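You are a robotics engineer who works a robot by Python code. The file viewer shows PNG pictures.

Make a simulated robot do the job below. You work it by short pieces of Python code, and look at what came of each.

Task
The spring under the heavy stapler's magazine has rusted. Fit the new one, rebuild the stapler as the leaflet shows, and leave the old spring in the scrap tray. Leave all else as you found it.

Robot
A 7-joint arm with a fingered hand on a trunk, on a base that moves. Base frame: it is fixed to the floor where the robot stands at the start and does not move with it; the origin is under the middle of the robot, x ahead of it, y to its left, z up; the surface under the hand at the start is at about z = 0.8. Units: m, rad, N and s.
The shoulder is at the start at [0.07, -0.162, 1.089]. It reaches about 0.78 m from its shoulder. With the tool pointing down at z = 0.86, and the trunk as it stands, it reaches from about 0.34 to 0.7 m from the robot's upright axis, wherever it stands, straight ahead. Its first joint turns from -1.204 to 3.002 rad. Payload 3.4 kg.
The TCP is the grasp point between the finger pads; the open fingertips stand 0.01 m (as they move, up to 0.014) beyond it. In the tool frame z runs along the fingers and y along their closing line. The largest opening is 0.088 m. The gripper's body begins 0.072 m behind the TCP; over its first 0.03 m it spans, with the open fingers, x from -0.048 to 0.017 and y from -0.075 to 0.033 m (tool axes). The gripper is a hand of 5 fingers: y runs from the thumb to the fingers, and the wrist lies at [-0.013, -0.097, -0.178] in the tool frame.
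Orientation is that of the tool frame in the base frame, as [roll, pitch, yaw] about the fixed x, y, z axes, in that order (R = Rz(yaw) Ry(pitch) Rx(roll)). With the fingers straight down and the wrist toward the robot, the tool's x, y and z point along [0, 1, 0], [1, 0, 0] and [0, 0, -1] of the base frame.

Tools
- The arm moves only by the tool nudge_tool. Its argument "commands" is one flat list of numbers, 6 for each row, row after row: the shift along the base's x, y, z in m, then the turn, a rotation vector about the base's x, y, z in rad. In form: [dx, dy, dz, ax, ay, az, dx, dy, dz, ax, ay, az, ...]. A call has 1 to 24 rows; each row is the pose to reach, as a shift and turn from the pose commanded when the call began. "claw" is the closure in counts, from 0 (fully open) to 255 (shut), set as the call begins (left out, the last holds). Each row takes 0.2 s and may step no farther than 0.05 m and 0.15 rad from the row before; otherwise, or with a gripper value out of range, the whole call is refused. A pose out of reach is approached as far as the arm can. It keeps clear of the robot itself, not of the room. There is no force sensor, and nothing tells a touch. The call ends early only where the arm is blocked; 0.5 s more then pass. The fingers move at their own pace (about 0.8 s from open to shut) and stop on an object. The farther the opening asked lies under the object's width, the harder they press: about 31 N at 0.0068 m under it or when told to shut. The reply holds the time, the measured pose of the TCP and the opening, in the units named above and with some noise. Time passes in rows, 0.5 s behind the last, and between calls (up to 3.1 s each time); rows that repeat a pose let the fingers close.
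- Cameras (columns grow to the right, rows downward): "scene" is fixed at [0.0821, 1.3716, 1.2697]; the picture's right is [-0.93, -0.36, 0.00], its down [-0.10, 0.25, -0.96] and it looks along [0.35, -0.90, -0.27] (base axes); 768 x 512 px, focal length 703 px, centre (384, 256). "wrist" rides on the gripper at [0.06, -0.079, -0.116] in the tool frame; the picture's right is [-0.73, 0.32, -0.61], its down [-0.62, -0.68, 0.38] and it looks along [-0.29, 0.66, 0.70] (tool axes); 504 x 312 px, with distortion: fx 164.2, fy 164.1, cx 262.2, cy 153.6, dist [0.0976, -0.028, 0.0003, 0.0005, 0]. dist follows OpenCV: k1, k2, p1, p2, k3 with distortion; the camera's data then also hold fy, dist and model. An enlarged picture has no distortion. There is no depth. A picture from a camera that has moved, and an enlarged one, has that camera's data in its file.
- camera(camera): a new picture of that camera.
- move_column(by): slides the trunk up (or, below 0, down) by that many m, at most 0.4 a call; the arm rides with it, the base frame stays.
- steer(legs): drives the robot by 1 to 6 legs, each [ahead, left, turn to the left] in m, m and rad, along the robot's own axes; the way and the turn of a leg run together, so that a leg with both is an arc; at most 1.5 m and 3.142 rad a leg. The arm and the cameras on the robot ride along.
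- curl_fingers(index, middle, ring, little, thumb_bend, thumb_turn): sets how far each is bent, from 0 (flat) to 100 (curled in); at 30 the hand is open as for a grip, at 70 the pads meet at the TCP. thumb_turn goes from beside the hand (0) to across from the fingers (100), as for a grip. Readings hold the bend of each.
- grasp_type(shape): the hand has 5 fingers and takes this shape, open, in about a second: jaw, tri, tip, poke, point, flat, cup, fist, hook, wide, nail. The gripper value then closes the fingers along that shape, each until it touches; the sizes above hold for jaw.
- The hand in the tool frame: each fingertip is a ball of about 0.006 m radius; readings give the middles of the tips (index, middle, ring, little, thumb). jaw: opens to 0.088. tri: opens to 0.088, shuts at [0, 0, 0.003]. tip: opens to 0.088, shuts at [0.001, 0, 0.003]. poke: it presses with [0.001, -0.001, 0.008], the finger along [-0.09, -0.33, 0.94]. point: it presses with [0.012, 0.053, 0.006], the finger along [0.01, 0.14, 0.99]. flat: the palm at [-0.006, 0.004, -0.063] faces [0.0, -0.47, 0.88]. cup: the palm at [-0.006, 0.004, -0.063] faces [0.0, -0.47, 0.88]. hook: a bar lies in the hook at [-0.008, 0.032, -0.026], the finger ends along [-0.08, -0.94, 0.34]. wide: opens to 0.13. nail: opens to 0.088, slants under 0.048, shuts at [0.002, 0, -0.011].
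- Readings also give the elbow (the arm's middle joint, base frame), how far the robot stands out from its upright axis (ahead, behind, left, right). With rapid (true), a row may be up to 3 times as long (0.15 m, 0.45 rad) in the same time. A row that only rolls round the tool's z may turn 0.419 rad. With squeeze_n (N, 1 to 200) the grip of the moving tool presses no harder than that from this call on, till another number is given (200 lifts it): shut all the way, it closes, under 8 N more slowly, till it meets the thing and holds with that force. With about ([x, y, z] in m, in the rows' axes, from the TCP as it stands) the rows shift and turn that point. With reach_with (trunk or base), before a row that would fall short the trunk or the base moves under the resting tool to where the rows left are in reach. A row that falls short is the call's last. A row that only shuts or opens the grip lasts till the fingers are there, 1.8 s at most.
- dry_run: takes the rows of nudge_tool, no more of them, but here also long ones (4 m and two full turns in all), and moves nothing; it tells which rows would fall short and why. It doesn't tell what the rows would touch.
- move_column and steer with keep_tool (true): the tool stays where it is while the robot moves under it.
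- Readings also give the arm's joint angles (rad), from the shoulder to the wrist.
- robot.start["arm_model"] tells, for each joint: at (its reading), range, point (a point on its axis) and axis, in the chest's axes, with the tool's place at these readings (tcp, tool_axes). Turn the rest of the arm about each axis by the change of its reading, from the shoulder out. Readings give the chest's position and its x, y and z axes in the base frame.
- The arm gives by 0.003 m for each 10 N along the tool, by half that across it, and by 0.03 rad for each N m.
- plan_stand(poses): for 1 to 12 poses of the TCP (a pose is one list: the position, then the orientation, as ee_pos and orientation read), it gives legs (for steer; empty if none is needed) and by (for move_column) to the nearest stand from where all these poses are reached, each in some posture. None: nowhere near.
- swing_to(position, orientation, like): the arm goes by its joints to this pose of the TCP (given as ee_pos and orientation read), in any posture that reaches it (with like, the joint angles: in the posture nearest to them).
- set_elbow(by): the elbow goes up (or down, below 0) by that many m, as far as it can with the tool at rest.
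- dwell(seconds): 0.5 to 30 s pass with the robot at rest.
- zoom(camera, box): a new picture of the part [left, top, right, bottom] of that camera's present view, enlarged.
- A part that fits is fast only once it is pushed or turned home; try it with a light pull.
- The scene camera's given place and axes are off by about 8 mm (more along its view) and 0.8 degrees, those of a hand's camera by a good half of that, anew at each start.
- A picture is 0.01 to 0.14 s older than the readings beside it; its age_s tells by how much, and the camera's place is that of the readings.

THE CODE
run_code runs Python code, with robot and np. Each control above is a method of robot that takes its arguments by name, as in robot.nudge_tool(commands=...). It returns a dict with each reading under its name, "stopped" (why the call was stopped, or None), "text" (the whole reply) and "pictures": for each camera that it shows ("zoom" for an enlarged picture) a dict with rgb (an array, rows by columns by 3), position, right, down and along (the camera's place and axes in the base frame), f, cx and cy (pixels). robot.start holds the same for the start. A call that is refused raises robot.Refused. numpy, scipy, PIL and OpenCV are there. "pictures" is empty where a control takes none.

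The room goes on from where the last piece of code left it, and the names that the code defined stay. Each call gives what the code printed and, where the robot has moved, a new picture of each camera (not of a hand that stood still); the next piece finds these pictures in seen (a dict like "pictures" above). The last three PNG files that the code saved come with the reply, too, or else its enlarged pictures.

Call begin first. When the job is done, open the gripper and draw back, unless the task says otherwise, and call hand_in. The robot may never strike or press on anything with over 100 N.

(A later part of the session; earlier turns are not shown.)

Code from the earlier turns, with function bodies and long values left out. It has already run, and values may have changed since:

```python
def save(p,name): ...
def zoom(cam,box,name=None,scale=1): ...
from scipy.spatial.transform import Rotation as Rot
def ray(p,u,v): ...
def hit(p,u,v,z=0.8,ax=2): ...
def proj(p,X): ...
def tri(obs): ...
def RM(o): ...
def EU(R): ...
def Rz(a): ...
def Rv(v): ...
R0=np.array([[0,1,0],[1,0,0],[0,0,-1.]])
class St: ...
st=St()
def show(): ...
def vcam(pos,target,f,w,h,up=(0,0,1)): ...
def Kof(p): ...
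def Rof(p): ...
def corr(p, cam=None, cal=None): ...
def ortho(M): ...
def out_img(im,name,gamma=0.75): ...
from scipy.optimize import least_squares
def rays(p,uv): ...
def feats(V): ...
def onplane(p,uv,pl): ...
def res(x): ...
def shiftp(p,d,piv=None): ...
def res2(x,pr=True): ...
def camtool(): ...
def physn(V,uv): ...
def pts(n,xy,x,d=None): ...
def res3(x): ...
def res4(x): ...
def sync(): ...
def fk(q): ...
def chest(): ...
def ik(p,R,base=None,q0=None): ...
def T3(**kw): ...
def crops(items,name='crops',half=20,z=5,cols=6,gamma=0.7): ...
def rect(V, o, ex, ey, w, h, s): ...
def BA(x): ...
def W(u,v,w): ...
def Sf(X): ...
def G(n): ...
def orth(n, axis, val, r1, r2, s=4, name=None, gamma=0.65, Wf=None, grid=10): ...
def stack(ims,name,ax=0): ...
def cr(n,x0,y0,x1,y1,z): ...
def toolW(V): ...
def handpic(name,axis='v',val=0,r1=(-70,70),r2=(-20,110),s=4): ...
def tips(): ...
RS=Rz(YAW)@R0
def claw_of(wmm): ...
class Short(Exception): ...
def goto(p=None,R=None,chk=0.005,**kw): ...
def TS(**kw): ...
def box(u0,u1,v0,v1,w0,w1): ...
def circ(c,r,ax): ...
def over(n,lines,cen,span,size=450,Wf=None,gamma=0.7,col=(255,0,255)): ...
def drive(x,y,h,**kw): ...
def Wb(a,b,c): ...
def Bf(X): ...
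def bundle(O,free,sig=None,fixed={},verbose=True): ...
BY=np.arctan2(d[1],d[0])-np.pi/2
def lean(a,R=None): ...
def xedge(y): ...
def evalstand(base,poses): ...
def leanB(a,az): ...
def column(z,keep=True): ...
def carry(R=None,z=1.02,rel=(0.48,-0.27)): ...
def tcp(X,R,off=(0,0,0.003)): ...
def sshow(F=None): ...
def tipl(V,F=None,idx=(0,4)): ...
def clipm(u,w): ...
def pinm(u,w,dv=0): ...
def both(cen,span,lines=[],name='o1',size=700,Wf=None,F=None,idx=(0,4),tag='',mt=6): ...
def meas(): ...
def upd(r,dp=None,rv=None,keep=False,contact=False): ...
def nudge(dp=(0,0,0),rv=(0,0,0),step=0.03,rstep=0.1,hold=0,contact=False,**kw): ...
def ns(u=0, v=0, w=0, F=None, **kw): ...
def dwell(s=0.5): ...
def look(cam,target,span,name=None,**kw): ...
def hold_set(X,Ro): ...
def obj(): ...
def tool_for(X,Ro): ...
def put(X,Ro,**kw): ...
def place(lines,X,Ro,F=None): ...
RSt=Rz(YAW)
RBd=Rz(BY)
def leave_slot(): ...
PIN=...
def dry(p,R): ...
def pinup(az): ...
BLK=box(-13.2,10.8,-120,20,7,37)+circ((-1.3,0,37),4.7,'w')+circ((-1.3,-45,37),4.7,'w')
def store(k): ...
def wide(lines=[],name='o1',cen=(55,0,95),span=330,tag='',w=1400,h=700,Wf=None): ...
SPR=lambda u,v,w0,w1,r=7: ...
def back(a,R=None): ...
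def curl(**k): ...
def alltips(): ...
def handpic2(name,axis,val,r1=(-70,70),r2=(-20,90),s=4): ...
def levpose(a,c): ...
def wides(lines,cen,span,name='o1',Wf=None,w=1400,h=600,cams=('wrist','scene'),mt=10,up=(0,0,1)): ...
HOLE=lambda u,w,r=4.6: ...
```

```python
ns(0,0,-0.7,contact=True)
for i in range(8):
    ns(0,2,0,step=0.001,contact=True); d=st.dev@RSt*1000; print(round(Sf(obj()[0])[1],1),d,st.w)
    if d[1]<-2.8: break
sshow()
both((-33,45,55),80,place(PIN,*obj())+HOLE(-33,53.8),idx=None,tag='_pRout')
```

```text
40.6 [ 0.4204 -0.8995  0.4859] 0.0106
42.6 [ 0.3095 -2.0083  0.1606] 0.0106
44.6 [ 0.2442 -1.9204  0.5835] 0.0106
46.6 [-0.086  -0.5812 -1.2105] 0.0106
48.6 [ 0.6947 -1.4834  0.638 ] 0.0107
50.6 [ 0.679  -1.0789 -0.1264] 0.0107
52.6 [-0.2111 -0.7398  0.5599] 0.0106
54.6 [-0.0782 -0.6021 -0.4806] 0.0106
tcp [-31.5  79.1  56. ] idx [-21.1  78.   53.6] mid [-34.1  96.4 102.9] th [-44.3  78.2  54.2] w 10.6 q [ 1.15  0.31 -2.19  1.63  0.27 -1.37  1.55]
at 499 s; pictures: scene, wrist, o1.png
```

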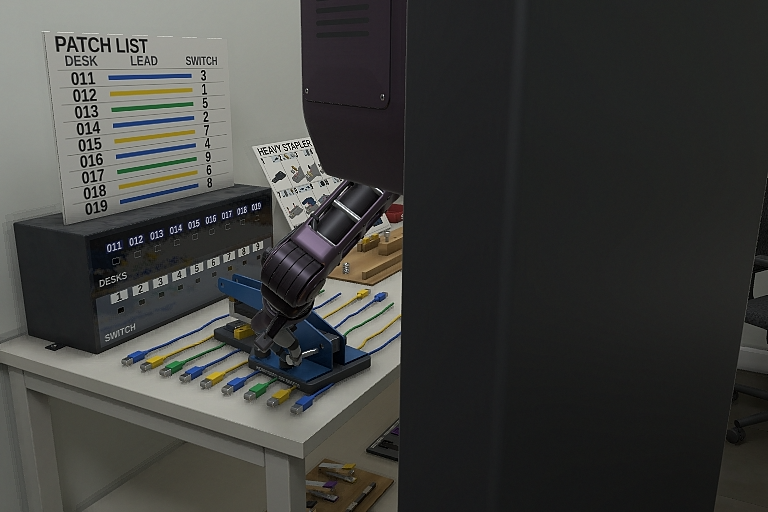

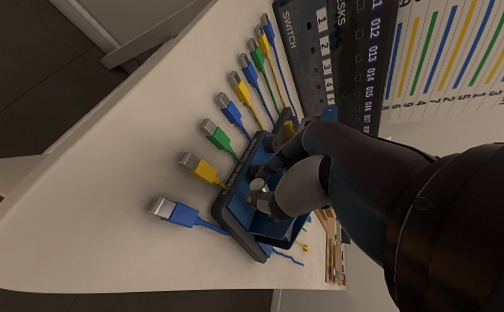

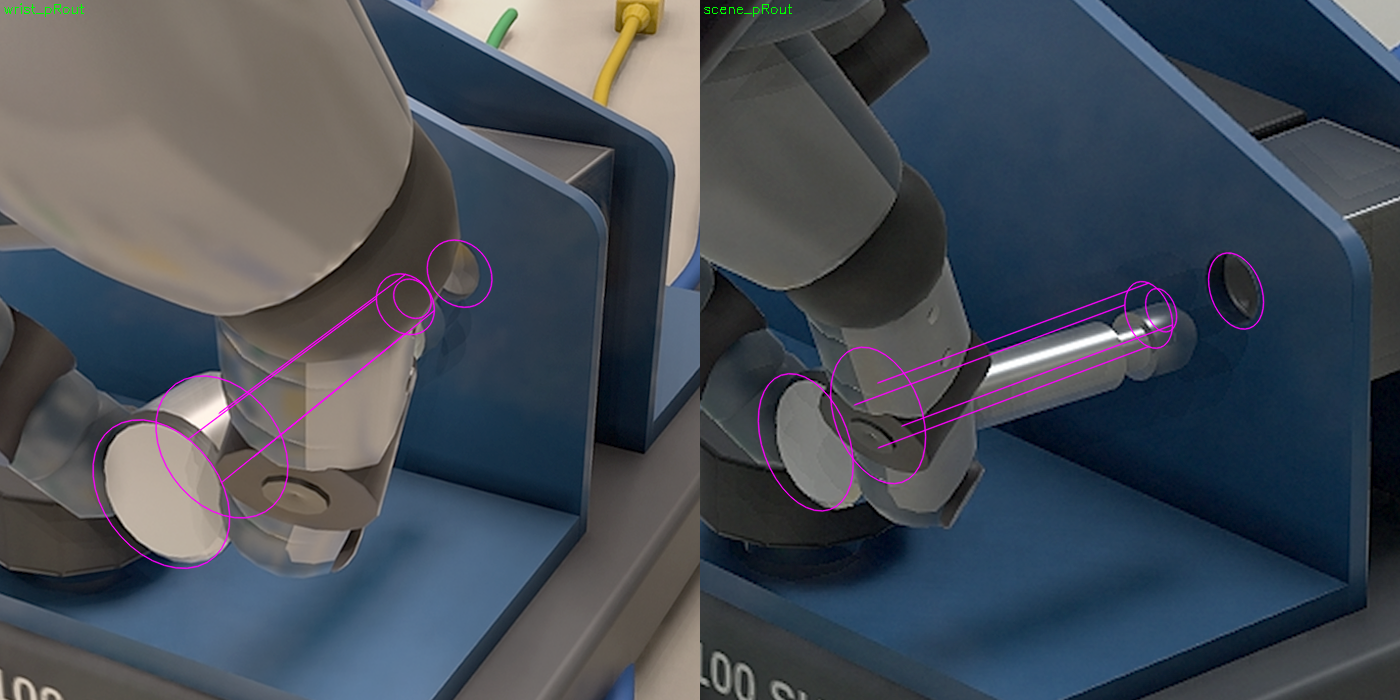

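```python
OV={}
_over=over
def over(n,lines,cen,span,size=450,Wf=None,gamma=0.7,col=(255,0,255)):
    Wf_=Wf or W; V=G(n); c=Wf_(*cen); uv=proj(V,c)[0]; z=size/(span/1000*V['f']/np.linalg.norm(c-V['position']))
    if isinstance(n,str): OV[n]=(z,size/2-z*uv,size)
    return _over(n,lines,cen,span,size,Wf,gamma,col)
def unp(n,x,y):
    z,t,size=OV[n]; x=x-size if (n.startswith('scene') and x>size) else x
    return (np.array([x,y],float)-t)/z
def fitpose(X0,R0_,picks,sp=2.0,sr=0.1,F=None):
    def pose(x): return X0+x[:3]/1000, Rv(x[3:])@R0_
    def f(x):
        X,Ro=pose(x); r=[]
        for m,n,xy in picks:
            V=G(n); Pw=X+Ro@np.array(m)/1000; uv=unp(n,*xy) if n in OV and not n.endswith('W') else np.array(xy,float)
            r.append((proj(V,Pw)[0]-uv)*np.linalg.norm(Pw-V['position'])/V['f']*1000/0.25)
        return np.concatenate(r+[x[:3]/sp,x[3:]/sr])
    s=least_squares(f,np.zeros(6),x_scale=[1,1,1,.01,.01,.01]); Fm=RSt if F is None else F
    print('shift',(s.x[:3]@Fm).round(2),'rot deg',np.degrees(s.x[3:]@Fm).round(2),'res mm',(s.fun[:-6]*0.25).round(2))
    return pose(s.x)
for n in ('wrist_pRout','scene_pRout'): over(n,[],(-33,45,55),80,700)
X,Ro=fitpose(*obj(),[((0,27.5,0),'wrist_pRout',(167,491)),((0,27.5,0),'scene_pRout',(817,443)),((0,-21.3,0),'scene_pRout',(1137,349))],sp=4)
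hold_set(X,Ro)
ns(0,0,60,step=0.01); goto(W(30,20,220),RS)
carry(z=1.03,rel=(0.47,-0.25)); drive(0.08,0.80,-0.135)
drive(0.07,0.05,-0.13); column(1.22); show()
put(Wb(-20,-45,150),pinup(-1.0)); show()
put(Wb(-1,-45,74),pinup(-1.0),step=0.015); show(); print(Bf(obj()[0]))
both((-1,-45,65),90,BLK+place(PIN,*obj(),Bf),Wf=Wb,F=Bf,idx=None)
```

```text
shift [ 0.26 -3.36 -2.58] rot deg [ 3.14  0.   -1.07] res mm [ 0.04  0.04 -0.05 -0.04  0.   -0.01]
t 512.1 p [ 0.5051 -0.2614  1.0309] rpy [3.14, 0.002, 1.693] w 0.0108 q [ 2.058  1.272 -2.189  2.121  1.171 -0.852  0.756] base [0.0768, 0.0509, -0.126] chest z 1.2197
t 515.8 p [ 0.6157 -0.2324  0.9765] rpy [3.099, -1.018, 0.464] w 0.0108 q [ 1.129  1.011 -1.616  1.99  -0.058 -1.141  2.897] base [0.0768, 0.0509, -0.126] chest z 1.2234
t 517.5 p [ 0.634  -0.2354  0.9015] rpy [3.106, -1.014, 0.462] w 0.0108 q [ 0.728  0.869 -1.239  1.735 -0.225 -0.974  2.78 ] base [0.0768, 0.0509, -0.126] chest z 1.2196
[ -1.7044 -45.1214  73.46  ]
at 518 s; pictures: scene, wrist, o1.png
```

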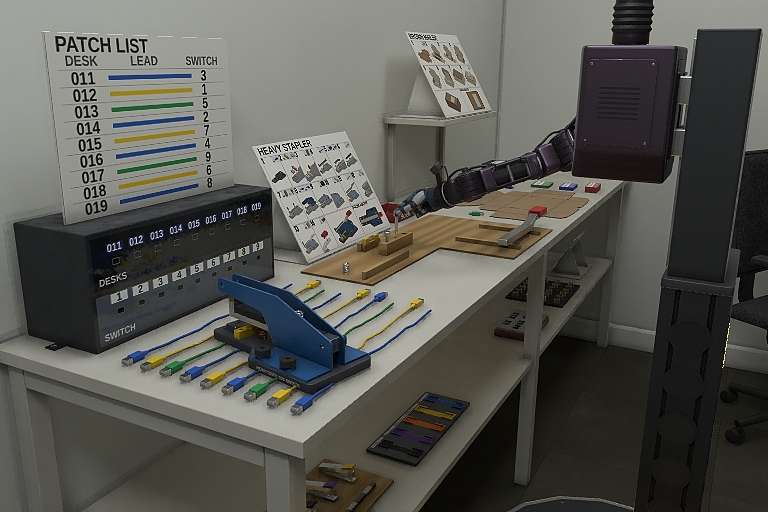

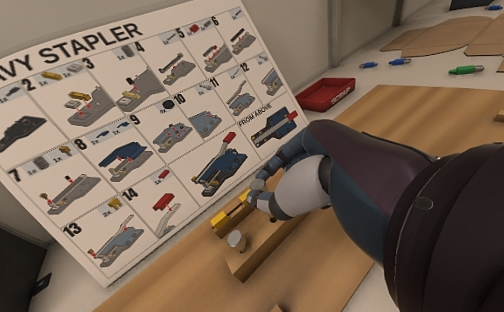

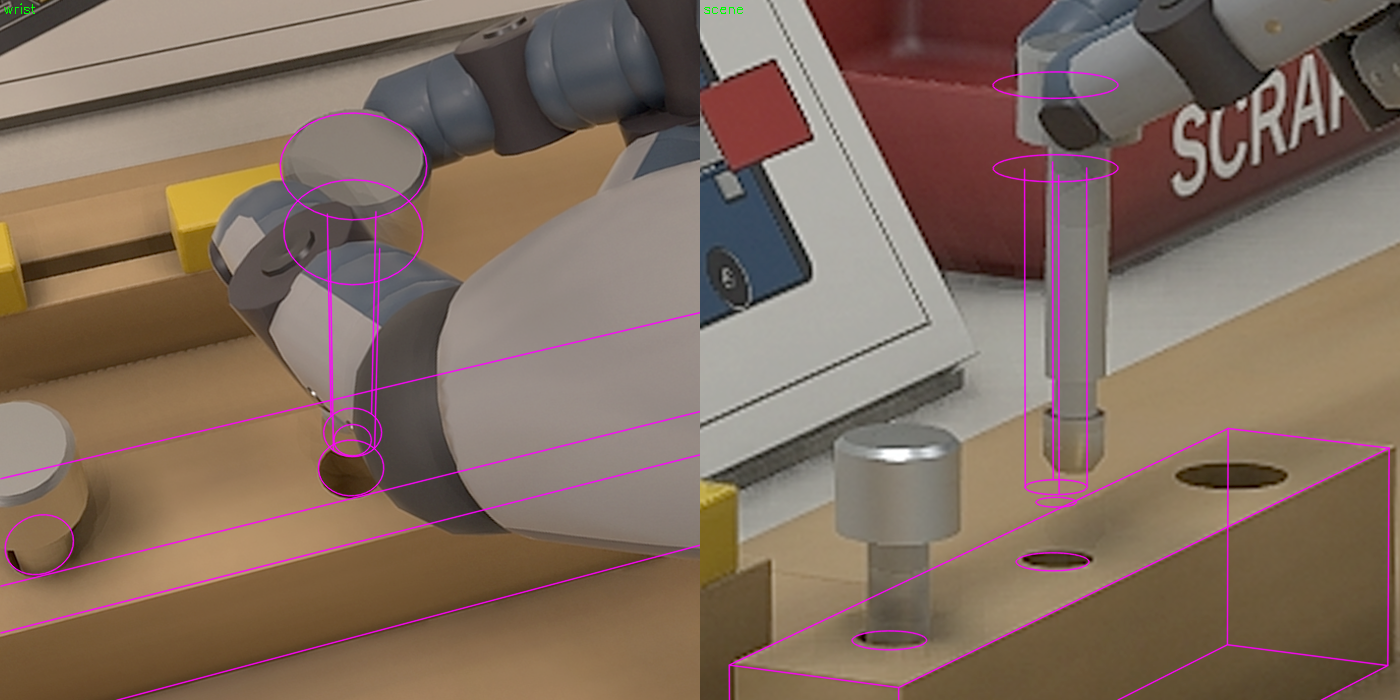

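```python
X,Ro=fitpose(*obj(),[((0,27.5,0),'wrist',(352,160)),((0,15.6,0),'scene',(1079,138)),((0,-28.5,0),'scene',(1073,469)),((0,-21.3,0),'scene',(1073,415))],sp=4,sr=0.03,F=RBd)
hold_set(X,Ro)
BLK=box(-13.4,10.6,-120,20,7,37.2)+circ((-1.6,0,37.2),4.7,'w')+circ((-1.6,-45,37.2),4.7,'w')
put(Wb(-1.6,-45,68.5),pinup(-1.0),step=0.004); print(Bf(obj()[0]))
both((-1,-45,62),75,BLK+place(PIN,*obj(),Bf),Wf=Wb,F=Bf,idx=None)
```

```text
shift [-3.56  0.92  4.65] rot deg [-1.03 -1.82  0.  ] res mm [-0.01 -0.07  0.   -0.08 -0.05  0.07  0.08  0.08]
[ -1.5149 -45.1829  68.8378]
at 519 s; pictures: scene, wrist, o1.png
```

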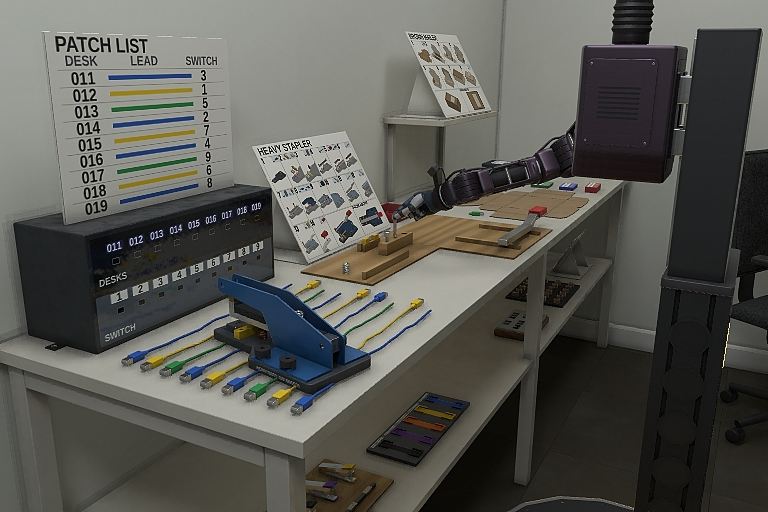

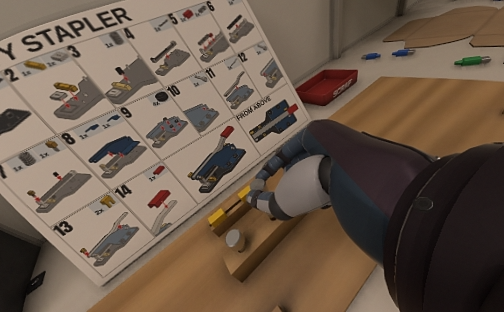

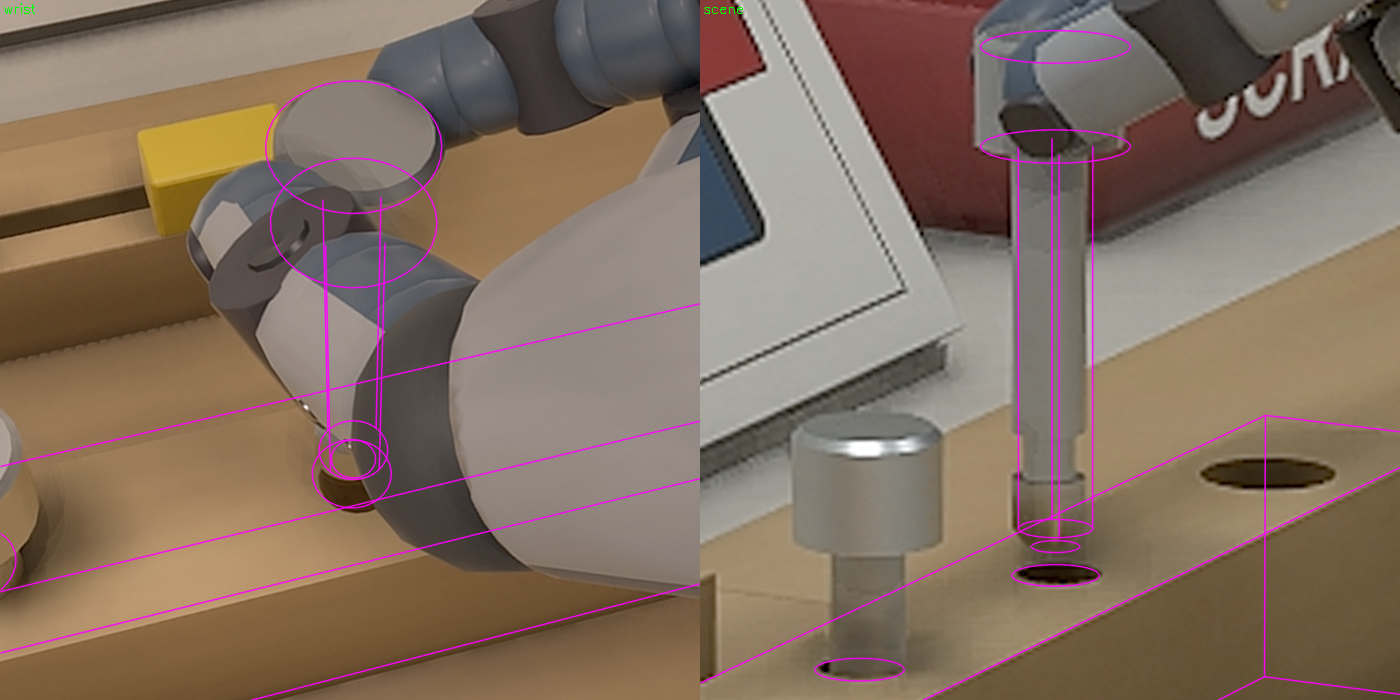

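```python
ns(-0.7,-0.4,0,F=BY,contact=True)
okk=True
for i in range(7):
    ns(0,0,-4.4,F=BY,step=0.0012,contact=True); d=st.dev@RBd*1000; print(d,st.w)
    if d[2]>2.0: okk=False; break
both((-1,-45,50),70,BLK+place(PIN,*obj(),Bf),Wf=Wb,F=Bf,idx=None)
print(Bf(obj()[0]))
```

```text
[ 0.5106  0.4292 -0.5655] 0.0108
[ 0.3439 -1.0437  0.5145] 0.0108
[-0.9877  0.8777 -0.2464] 0.0108
[-0.5784 -1.4332  0.7462] 0.0108
[ 0.6794 -1.0381  0.4406] 0.0108
[ 0.3204 -0.4783  0.792 ] 0.0108
[ 0.7887 -0.5932  0.3217] 0.0106
[ -2.2149 -45.5829  38.0378]
at 527 s; pictures: scene, wrist, o1.png
```

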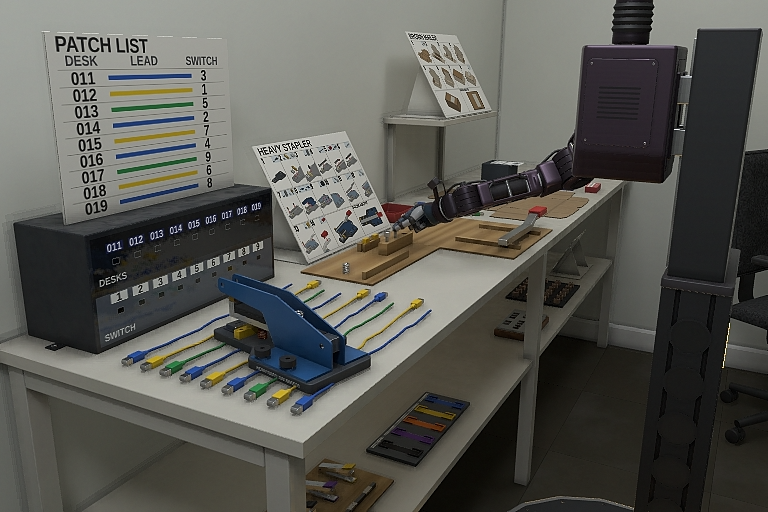

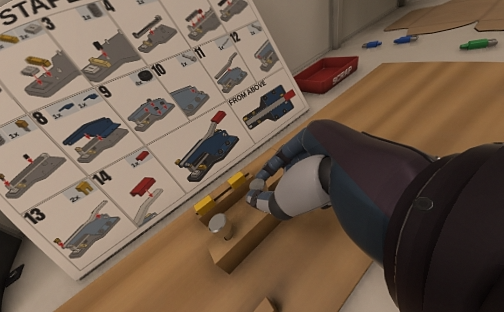

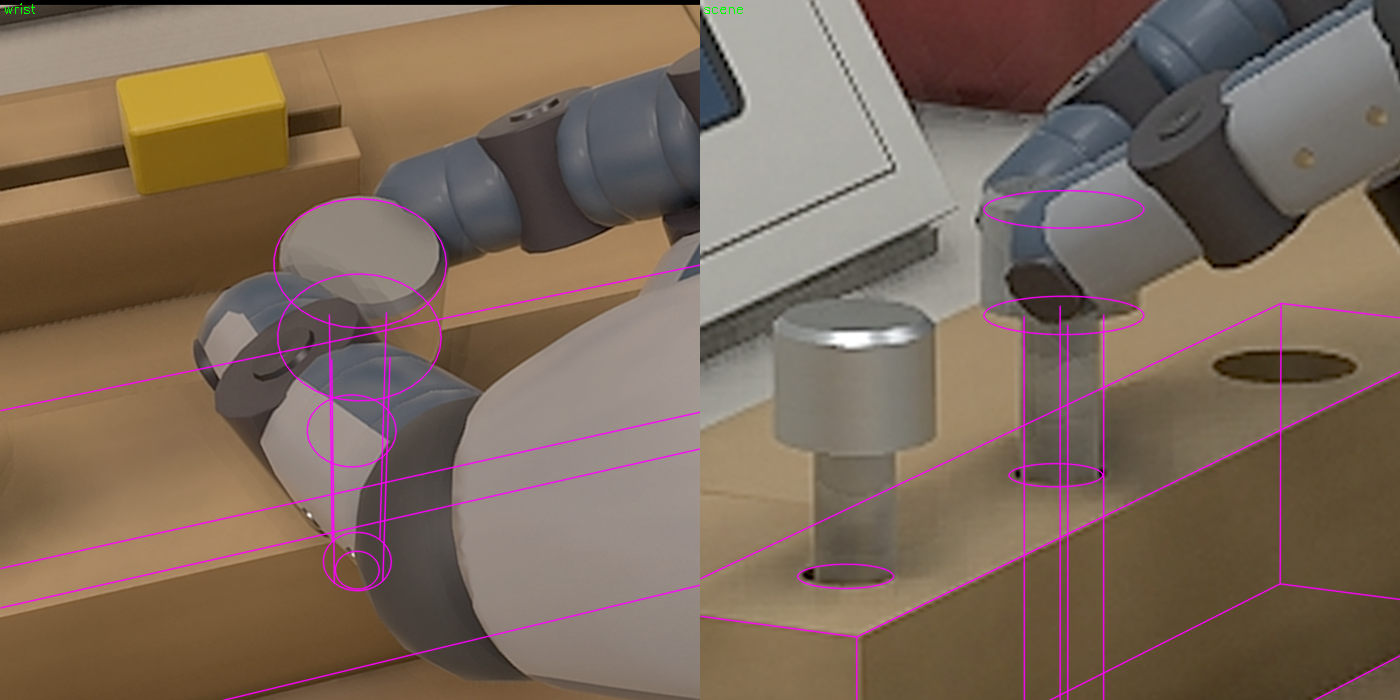

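```python
ns(0,0,-1.5,F=BY,contact=True); store('pinR'); sshow(Bf)
nudge(claw=claw_of(26),hold=2)
both((-1,-45,50),70,BLK+place(PIN,*obj(),Bf),Wf=Wb,F=Bf,idx=None,name='o2',tag='_pRst')
nudge(st.R@np.array([0,0,-0.03]),step=0.006); nudge([0,0,0.09])
carry(Rz(-0.13)@R0,z=1.03,rel=(0.47,-0.25)); column(1.29)
drive(0.10,0.55,0.0)
goto([0.58,0.40,1.03],Rz(0.52)@R0)
upd(robot.grasp_type(shape='tri'),keep=True); ims=[]
for wv_ in (36,22,17):
    nudge(claw=claw_of(wv_)); curl(ring=15,little=10); alltips(); ims.append(handpic2('hx','v',0,r1=(-55,55)))
stack([np.hstack(ims)],'o1')
```

```text
tcp [ -0.9 -47.9  59.9] idx [  6.7 -55.4  58.5] mid [-40.5 -70.5  80.6] th [ -6.  -37.1  58.6] w 10.6 q [ 0.52  0.75 -0.98  1.59 -0.28 -0.84  2.64]
[[7.3, 24.8, 4.2], [-7.5, 22.9, 2.7], [-22.9, -3.9, -35.9], [-32.1, -5.2, -41.4], [-0.4, -24.3, 1.5]] [53.0, 54.0, 88.0, 89.0, 53.0, 100.0]
[[7.4, 15.6, 3.1], [-7.8, 16.9, 3.0], [-21.8, -4.4, -35.1], [-32.4, -6.0, -41.1], [0.0, -18.0, 2.6]] [60.0, 60.0, 87.0, 88.0, 60.0, 100.0]
[[7.4, 14.2, 4.5], [-7.8, 13.9, 3.5], [-21.8, -4.7, -35.1], [-31.7, -4.7, -41.3], [0.3, -15.1, 2.3]] [62.0, 63.0, 87.0, 88.0, 61.0, 100.0]
at 551 s; pictures: scene, wrist, o2.png, o1.png
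```

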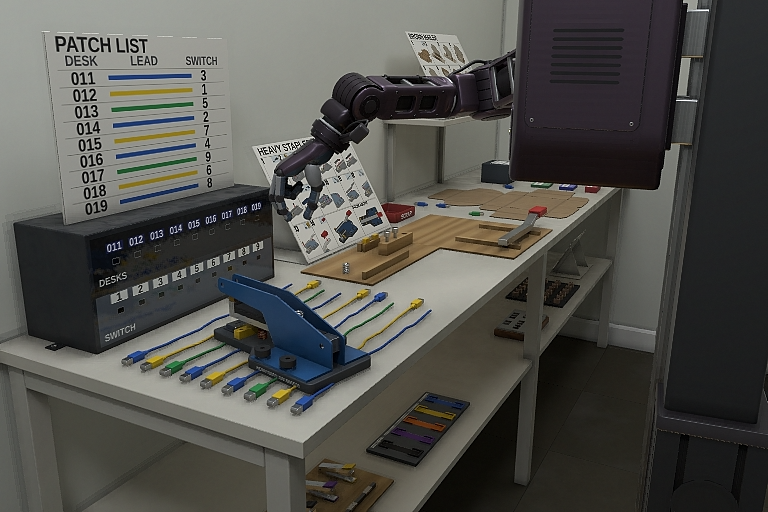

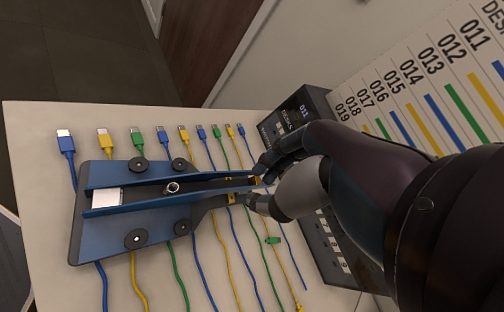

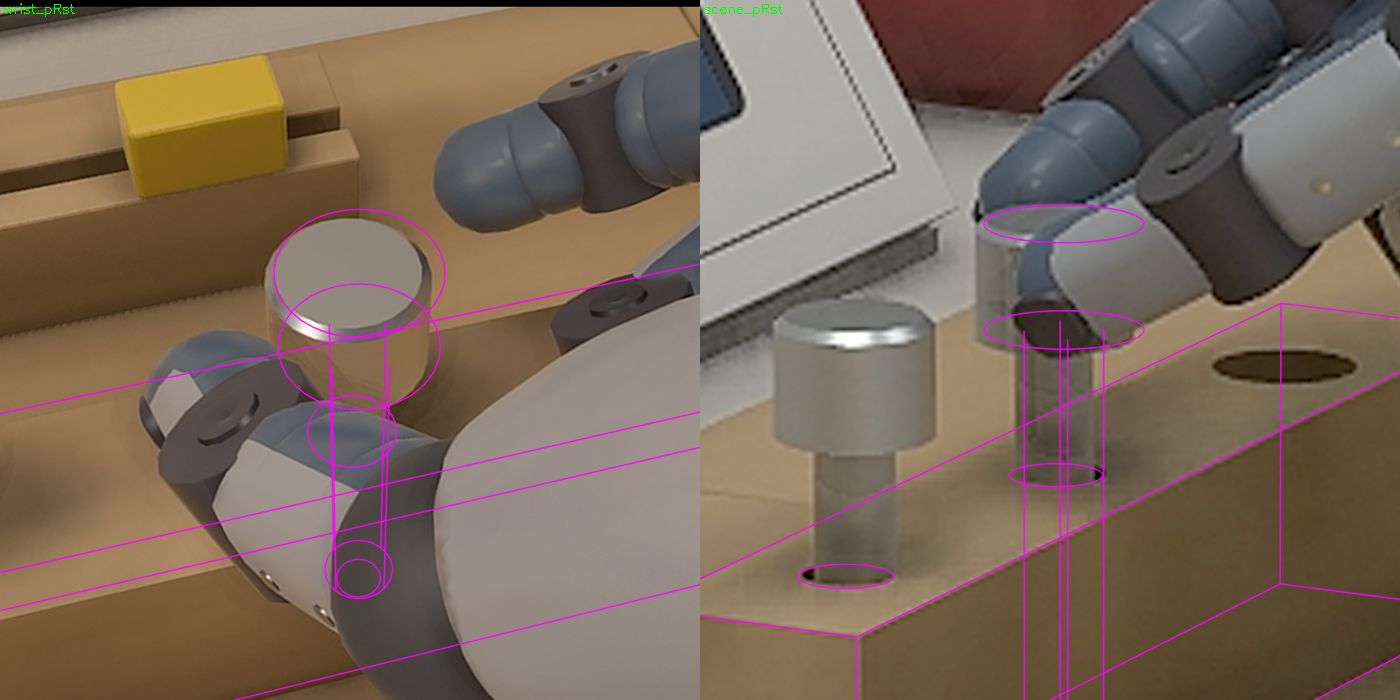

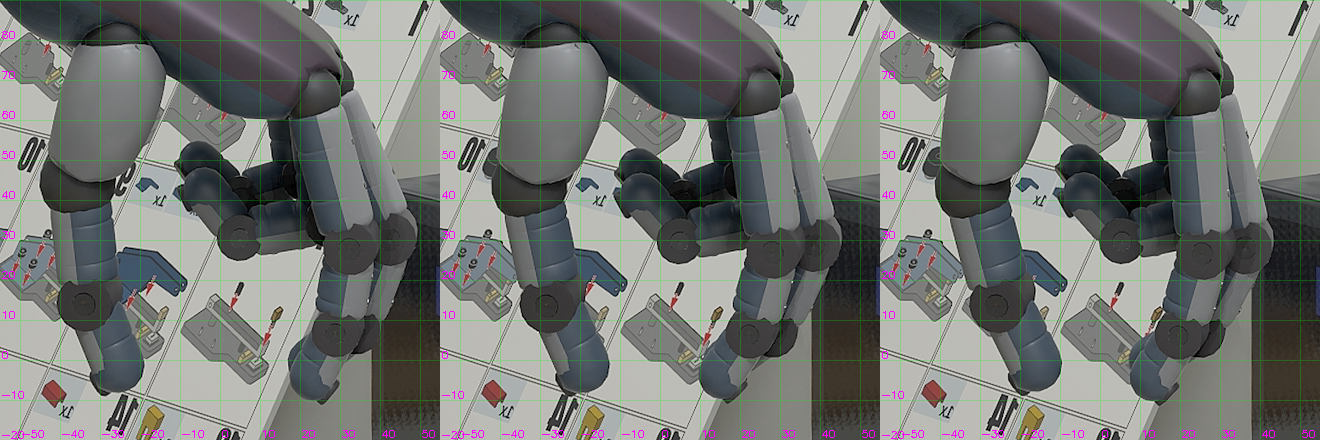

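```python
upd(robot.grasp_type(shape='tri'),keep=True); nudge(claw=claw_of(38)); alltips()
carry(Rz(-0.1)@R0,z=1.03,rel=(0.47,-0.22)); drive(0.13,0.66,-0.2); show()
def ngon(c,r,n=12,a0=0): return [[(c[0]+r*np.cos(a0+2*np.pi*i/n),c[1]+r*np.sin(a0+2*np.pi*i/n),c[2]) for i in range(n+1)]]
NUT=circ((0,0,15),13,'w')+circ((0,0,4),13,'w')+circ((0,0,15),3.3,'w')+circ((0,0,0),7,'w')
NP=dict(RF=(58,-54),RR=(0,-54),LF=(58,54),LR=(0,54))
NL=sum([place(NUT,W(*NP[k],23),RSt) for k in NP],[])
stack([np.hstack([over('SC1',NL,(58,54,32),45,470),over('S3',NL,(0,54,32),45,470),over('C2',NL,(0,-54,32),45,470)])],'o2')
goto(W(58,-60,150),RS); goto(tcp(W(58,-54,58),RS),RS,step=0.015); sshow()
both((58,-54,42),80,NL,idx=(0,1,4))
```

```text
[[7.3, 25.0, 3.2], [-8.2, 24.4, 3.4], [-21.1, -5.5, -46.2], [-30.7, -6.6, -51.4], [0.0, -25.4, 2.1]] [53.0, 53.0, 95.0, 96.0, 53.0, 100.0]
t 557.5 p [0.5485 0.3506 1.0297] rpy [-3.14, -0.006, 1.269] w 0.0376 q [ 1.038  1.11  -1.239  2.173  0.702 -1.309  1.204] base [0.1305, 0.6572, -0.203] chest z 1.2889
tcp [ 58.2 -53.2  60.6] idx [ 83.2 -46.   57.4] mid [ 82.6 -61.5  57.2] th [ 32.8 -53.2  58.6] w 37.6 q [ 0.74  0.83 -1.37  1.82  0.26 -1.12  1.42]
at 560 s; pictures: scene, wrist, o2.png, o1.png
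```

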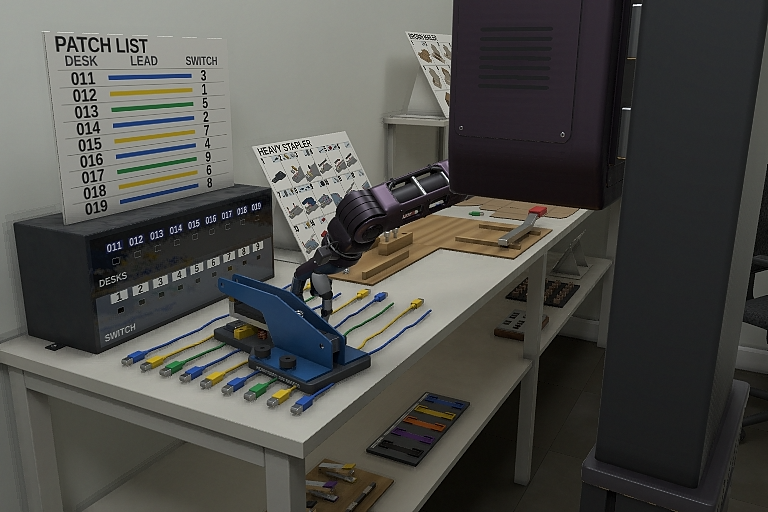

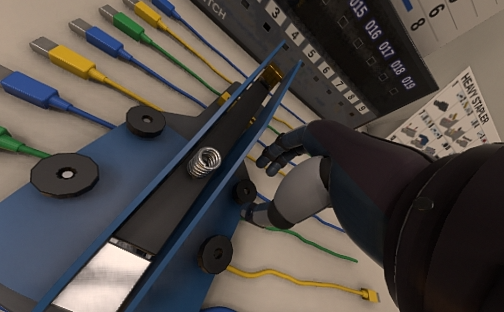

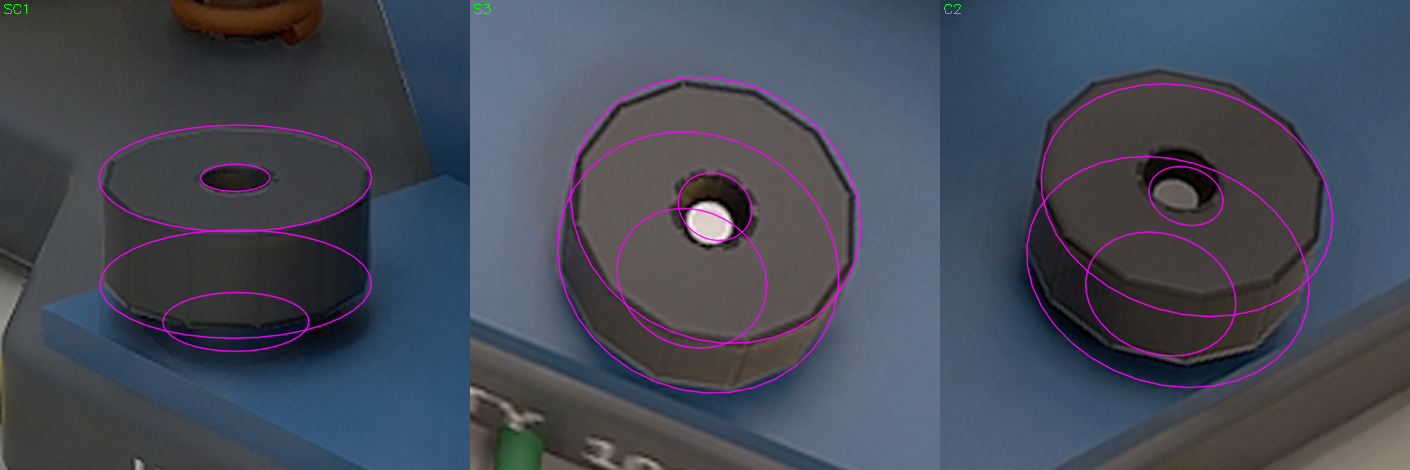

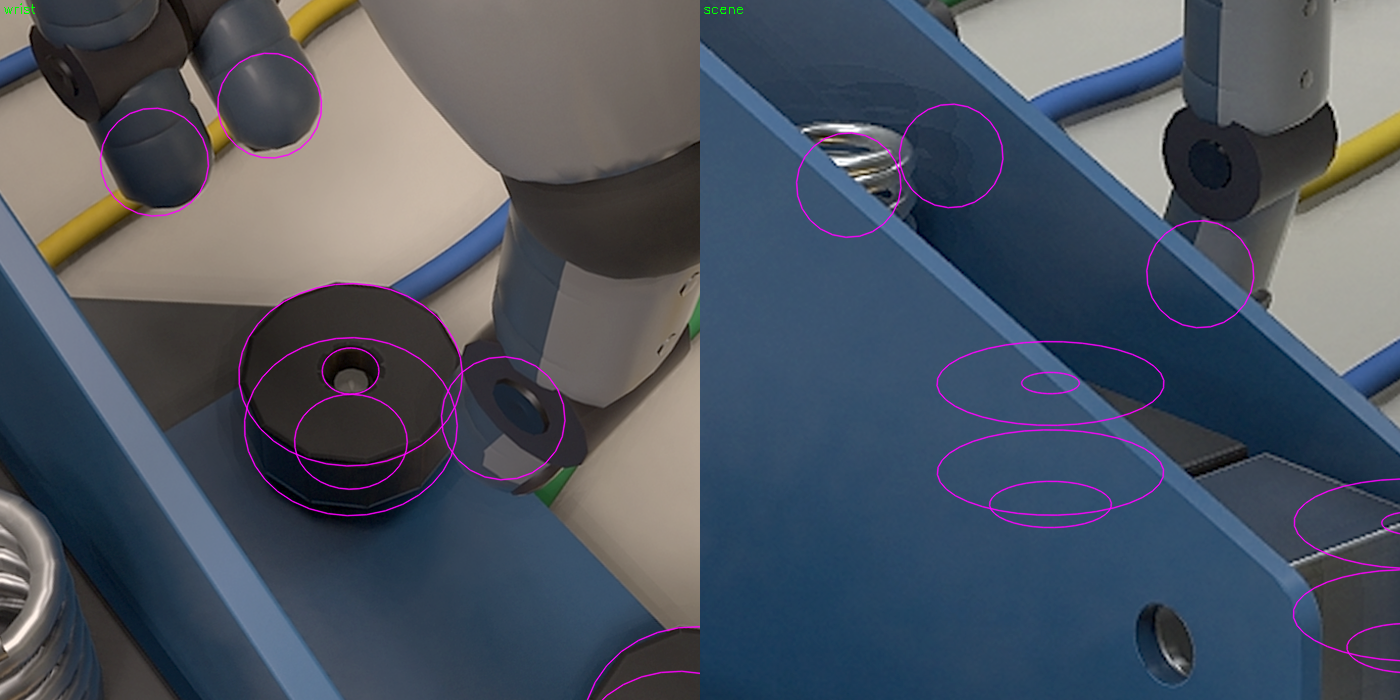

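```python
NUT=circ((0,0,15),12.8,'w')+circ((0,0,5),12.8,'w')+circ((0,0,15),3.3,'w')+circ((0,0,0),7,'w')
goto(tcp(W(58.5,-54,33.0),RS),RS,step=0.004); sshow()
nudge(claw=255,squeeze_n=12,hold=3); sshow(); hold_set(W(58,-54,23),RSt)
def wr(cen,span,lines=[],size=470,Wf=None,F=None,idx=None,tag='',cam='wrist',mt=4):
    Wf=Wf or W; V=look(cam,Wf(*cen),span/1000*1.02,cam+tag,w=size,h=size,maxt=mt,savef=False)
    return over(cam+tag,lines+(tipl(V,F,idx) if idx else []),cen,span,size,Wf)
N0=place(NUT,W(58,-54,23),RSt)
ims=[wr((58,-54,35),55,N0)]
for i in range(2):
    ns(0,0,1.5,step=0.001,contact=True); print(st.dev@RSt*1000,st.w); ims.append(wr((58,-54,35),55,N0))
sshow(); stack(ims,'o1',1)
```

```text
tcp [ 58.2 -54.1  36.1] idx [ 83.2 -46.8  32.9] mid [ 82.7 -62.3  32.8] th [ 32.8 -54.2  34. ] w 37.6 q [ 0.7   0.8  -1.38  1.75  0.21 -1.06  1.42]
tcp [ 58.2 -54.1  36.1] idx [ 70.6 -46.4  32.5] mid [ 70.7 -61.3  32.6] th [ 40.3 -54.1  34.6] w 16.5 q [ 0.7   0.8  -1.38  1.74  0.21 -1.06  1.42]
[ 0.9325 -0.5456 -1.0902] 0.0164
[ 1.0048 -0.3824 -2.1602] 0.0166
tcp [ 58.2 -54.1  39.1] idx [ 70.6 -46.4  35.5] mid [ 70.7 -61.3  35.6] th [ 40.3 -54.1  37.6] w 16.6 q [ 0.7   0.81 -1.38  1.75  0.22 -1.06  1.42]
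at 566 s; pictures: scene, wrist, o1.png
```

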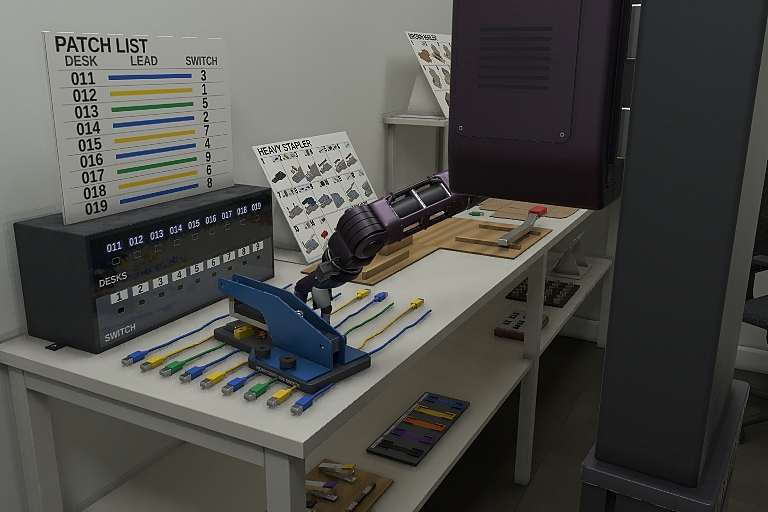

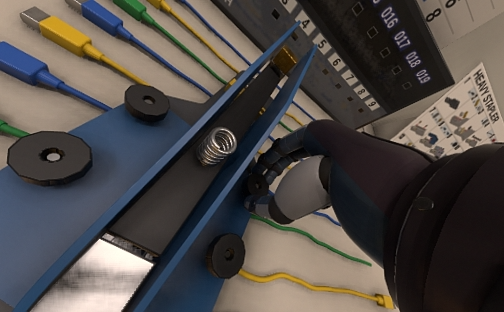

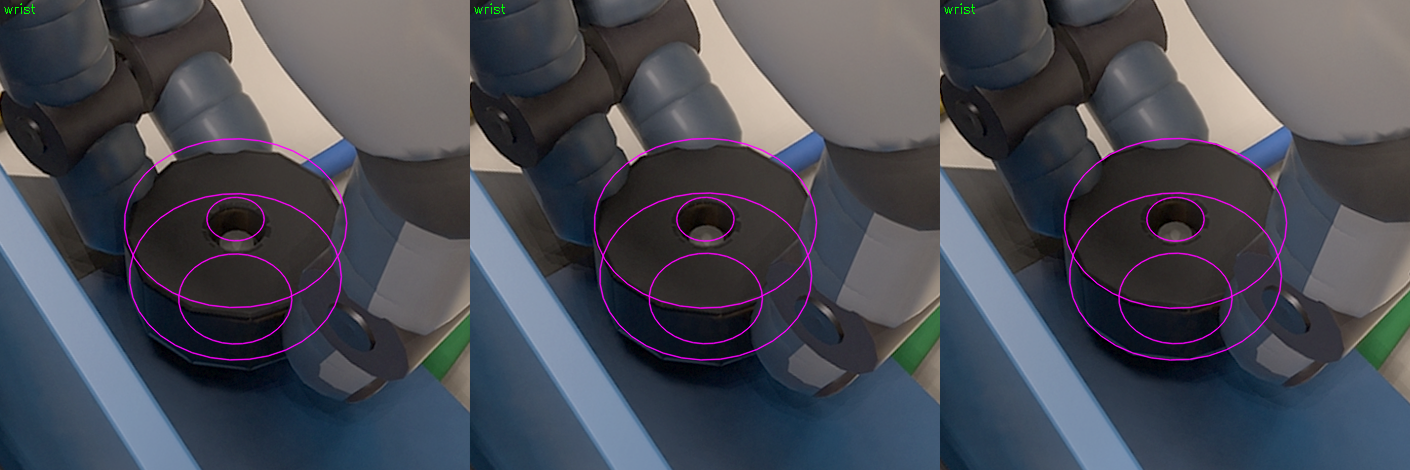

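```python
ns(0,0,-3,step=0.001,contact=True); nudge(claw=claw_of(34),hold=1)
def about(c,ang,dz=0,rstep=0.1,contact=False,**kw):
    # turn the tool by ang about the upright line through c, rising by dz
    n=max(1,int(np.ceil(abs(ang)/rstep))); n=min(n,24); r0=st.p-c; rows=[]
    for i in range(1,n+1):
        d=Rz(ang*i/n)@r0-r0+[0,0,dz*i/n]; rows+=list(d)+[0,0,ang*i/n]
    return upd(robot.nudge_tool(commands=[float(x) for x in rows],**kw),d,np.array([0,0,ang]),contact=contact)
cN=W(58,-54,33)
ns(-0.5,0,0); about(cN,-0.75); sshow(); print(st.dev@RSt*1000)
nudge(claw=255,squeeze_n=14,hold=2); sshow()
ims=[wr((58,-54,35),55,N0)]
about(cN,0.5,rstep=0.05,contact=True); print(st.dev@RSt*1000,st.devr@RSt,st.w); alltips()
ims.append(wr((58,-54,35),55,N0))
about(cN,0.9,dz=0.0003,rstep=0.06,contact=True); print(st.dev@RSt*1000,st.devr@RSt,st.w); alltips(); sshow()
ims.append(wr((58,-54,35),55,N0)); stack(ims,'o1',1)
```

```text
tcp [ 57.6 -53.9  35.9] idx [ 79.6 -63.8  32.4] mid [ 69.4 -74.6  33.3] th [ 39.9 -37.6  33.5] w 35.0 q [ 1.17  0.55 -2.01  1.61  0.6  -1.42  2.38]
[-0.4346 -0.0159 -0.305 ]
tcp [ 57.6 -53.9  35.9] idx [ 72.6 -56.1  33.3] mid [ 61.8 -68.7  33.1] th [ 43.7 -42.9  33.5] w 17.9 q [ 1.17  0.55 -2.    1.61  0.6  -1.42  2.38]
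[ 0.6217 -0.3875 -1.0299] [ 0.0053  0.0033 -0.0053] 0.0162
[[8.6, 12.5, 2.6], [-6.8, 11.9, 3.1], [-21.7, -3.1, -55.4], [-30.5, -5.0, -58.8], [-1.3, -17.7, 2.4]] [63.0, 64.0, 100.0, 100.0, 60.0, 100.0]
[ 0.2063  1.3903 -0.5689] [ 0.0041  0.0014 -0.0027] 0.0167
[[7.0, 13.5, 3.6], [-7.7, 12.9, 3.5], [-21.7, -3.1, -55.4], [-30.5, -5.0, -58.8], [-0.5, -15.5, 2.4]] [62.0, 63.0, 100.0, 100.0, 60.0, 100.0]
tcp [ 57.9 -54.4  36.2] idx [ 64.4 -40.6  32.6] mid [ 72.8 -52.7  32.8] th [ 45.9 -64.2  33.8] w 16.7 q [ 1.31  0.8  -2.26  1.65  0.1  -0.37  1.55]
at 580 s; pictures: scene, wrist, o1.png
```

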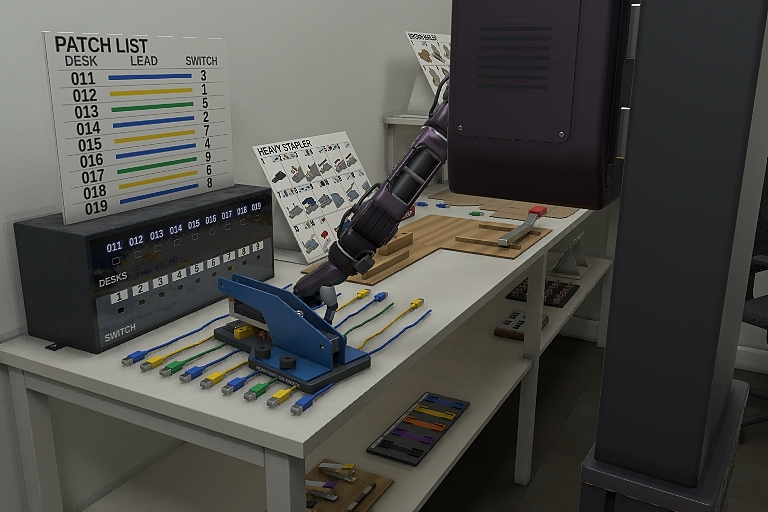

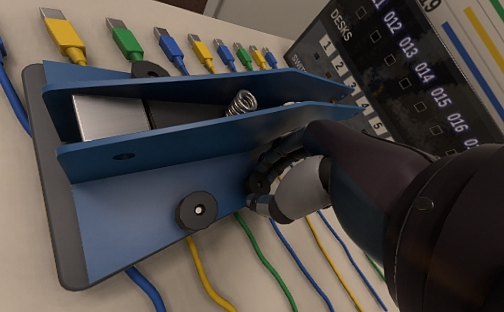

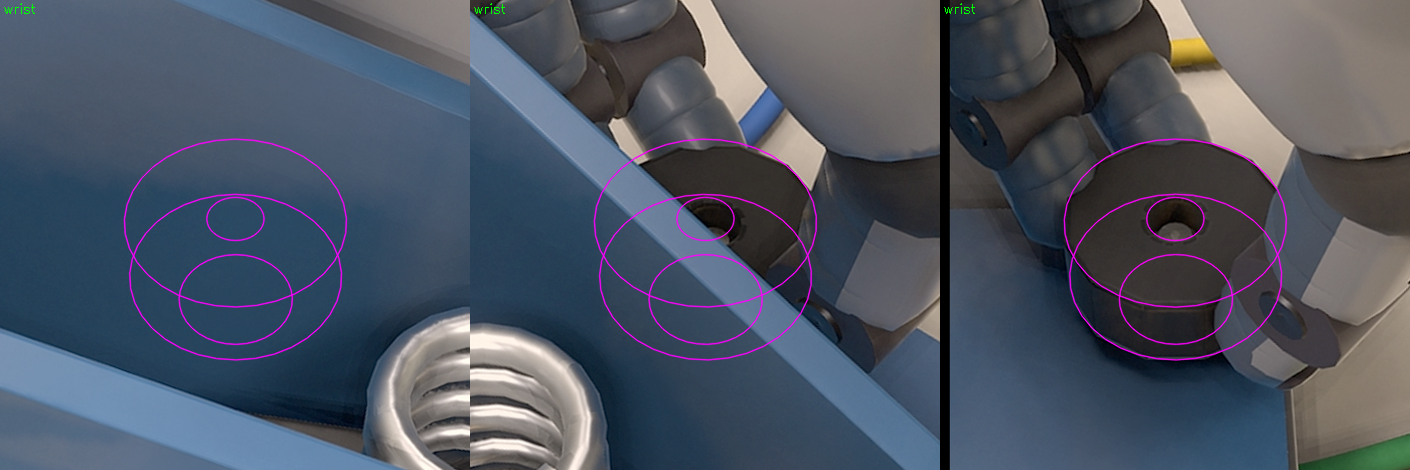

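```python
def pulltest(h=3.5):
    d0=st.dev[2]*1000
    ns(0,0,h,step=0.002,contact=True); d=st.dev[2]*1000
    return d
d=pulltest(); print('pull',d); ims=[wr((58,-54,35),55,N0)]
free=d>-1.3
k=0
while not free and k<2:
    ns(0,0,-3.5,step=0.002,contact=True); nudge(claw=claw_of(34),hold=1)
    about(cN,-1.4); nudge(claw=255,squeeze_n=14,hold=2)
    about(cN,1.4,dz=0.0004,rstep=0.07,contact=True); print(st.dev@RSt*1000,st.devr@RSt,st.w)
    d=pulltest(); print('pull',d); free=d>-1.3; k+=1; ims.append(wr((58,-54,35),55,N0))
stack(ims,'o1',1); sshow()
```

```text
pull -2.9252678589870573
[ 1.053   0.0785 -0.6774] [-0.0022  0.0028  0.0061] 0.0172
pull -3.757542017270854
[-0.2214  1.392  -0.5517] [-0.0012  0.0031  0.0022] 0.0175
pull -2.9342102667094805
tcp [ 59.4 -53.8  40.5] idx [ 64.5 -39.3  37.4] mid [ 75.5 -50.8  37.7] th [ 45.5 -63.2  38.5] w 16.7 q [ 1.31  0.81 -2.24  1.65  0.15 -0.37  1.5 ]
at 606 s; pictures: scene, wrist, o1.png
```

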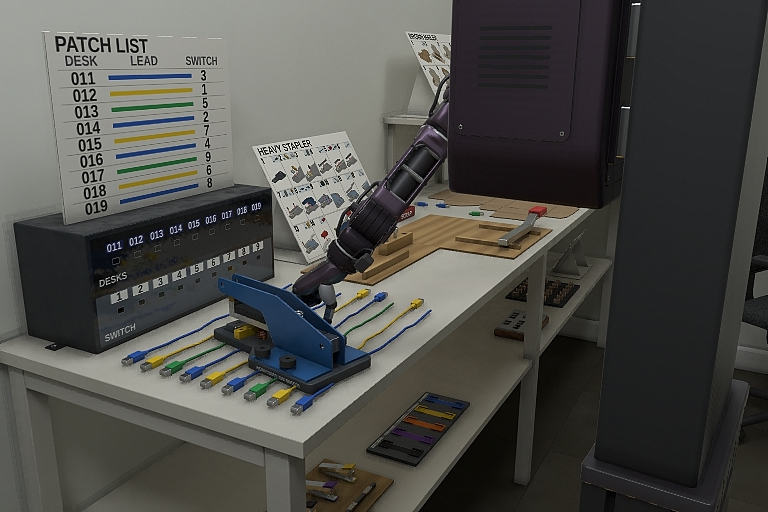

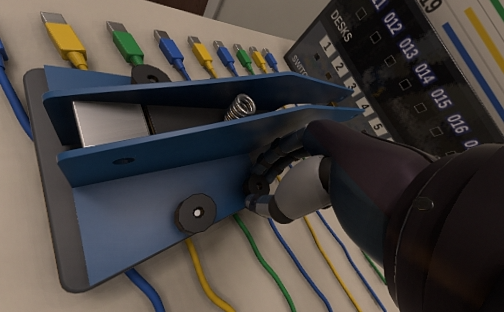

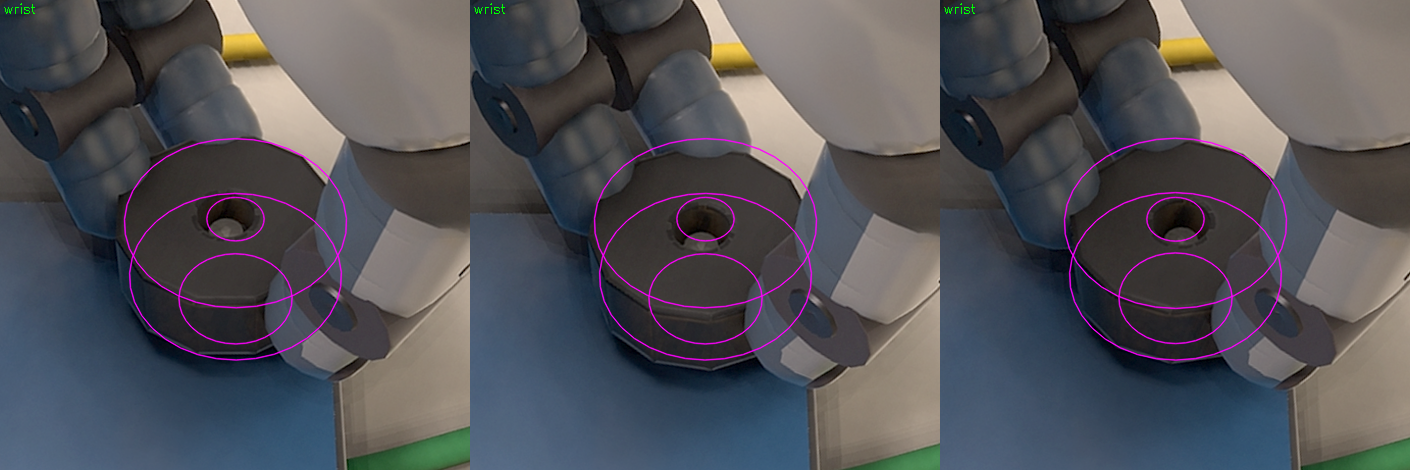

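```python
TURN={'RF':3*1.4}
def yaw_now(Rb): return Rot.from_matrix(st.R@Rb.T).as_rotvec()[2]
def nutpose(k,h,Rb,a):
    R=Rz(a)@Rb; return tcp(W(*NP[k],h),R,(0,-0.0008,0.003)),R
def rewind(k,h,Rb,a0,op=34):
    nudge(claw=claw_of(op),hold=1)
    a=yaw_now(Rb); p,R=nutpose(k,h,Rb,a); goto(p,R)
    about(W(*NP[k],h),a0-a,rstep=0.13); p,R=nutpose(k,h,Rb,a0); goto(p,R)
def stroke(k,h,Rb,a0,a1,sq=14,dz=0.0003,rstep=0.08):
    rewind(k,h,Rb,a0); nudge(claw=255,squeeze_n=sq,hold=2)
    about(W(*NP[k],h),a1-a0,dz=dz,rstep=rstep,contact=True); TURN[k]=TURN.get(k,0)+a1-a0
    return st.dev@RSt*1000,st.devr@RSt*1000
ns(0,0,-3.5,step=0.002,contact=True)
ims=[]
for i in range(6):
    dv,dr=stroke('RF',33.6,RS,-0.75,0.65); ims.append(wr((58,-54,35),55,N0))
    d=pulltest(); print(round(np.degrees(TURN['RF'])),dv.round(1),dr.round(1),st.w,'pull',round(d,1))
    if d>-1.3: break
    ns(0,0,-3.5,step=0.002,contact=True)
while len(ims)%3: ims.append(ims[0]*0)
stack([np.hstack(ims[i:i+3]) for i in range(0,len(ims),3)],'o1')
```

```text
321 [-0.2  1.8 -0.3] [ 3.5  0.2 -2.5] 0.0149 pull -3.1
401 [1.4 0.6 0.3] [ 1.3 -4.5  1.3] 0.0147 pull -2.4
481 [1.5 0.4 0.1] [-2.1 -1.4  7.9] 0.0141 pull -2.8
561 [ 1.   0.1 -0.2] [-2.3  0.7  5. ] 0.0146 pull -3.3
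642 [ 0.2  1.6 -0.1] [ 1.2  1.7 -6.5] 0.0153 pull -2.8
722 [0.3 2.5 0.6] [3.8 1.5 1.1] 0.0161 pull -1.8
at 682 s; pictures: scene, wrist, o1.png
```

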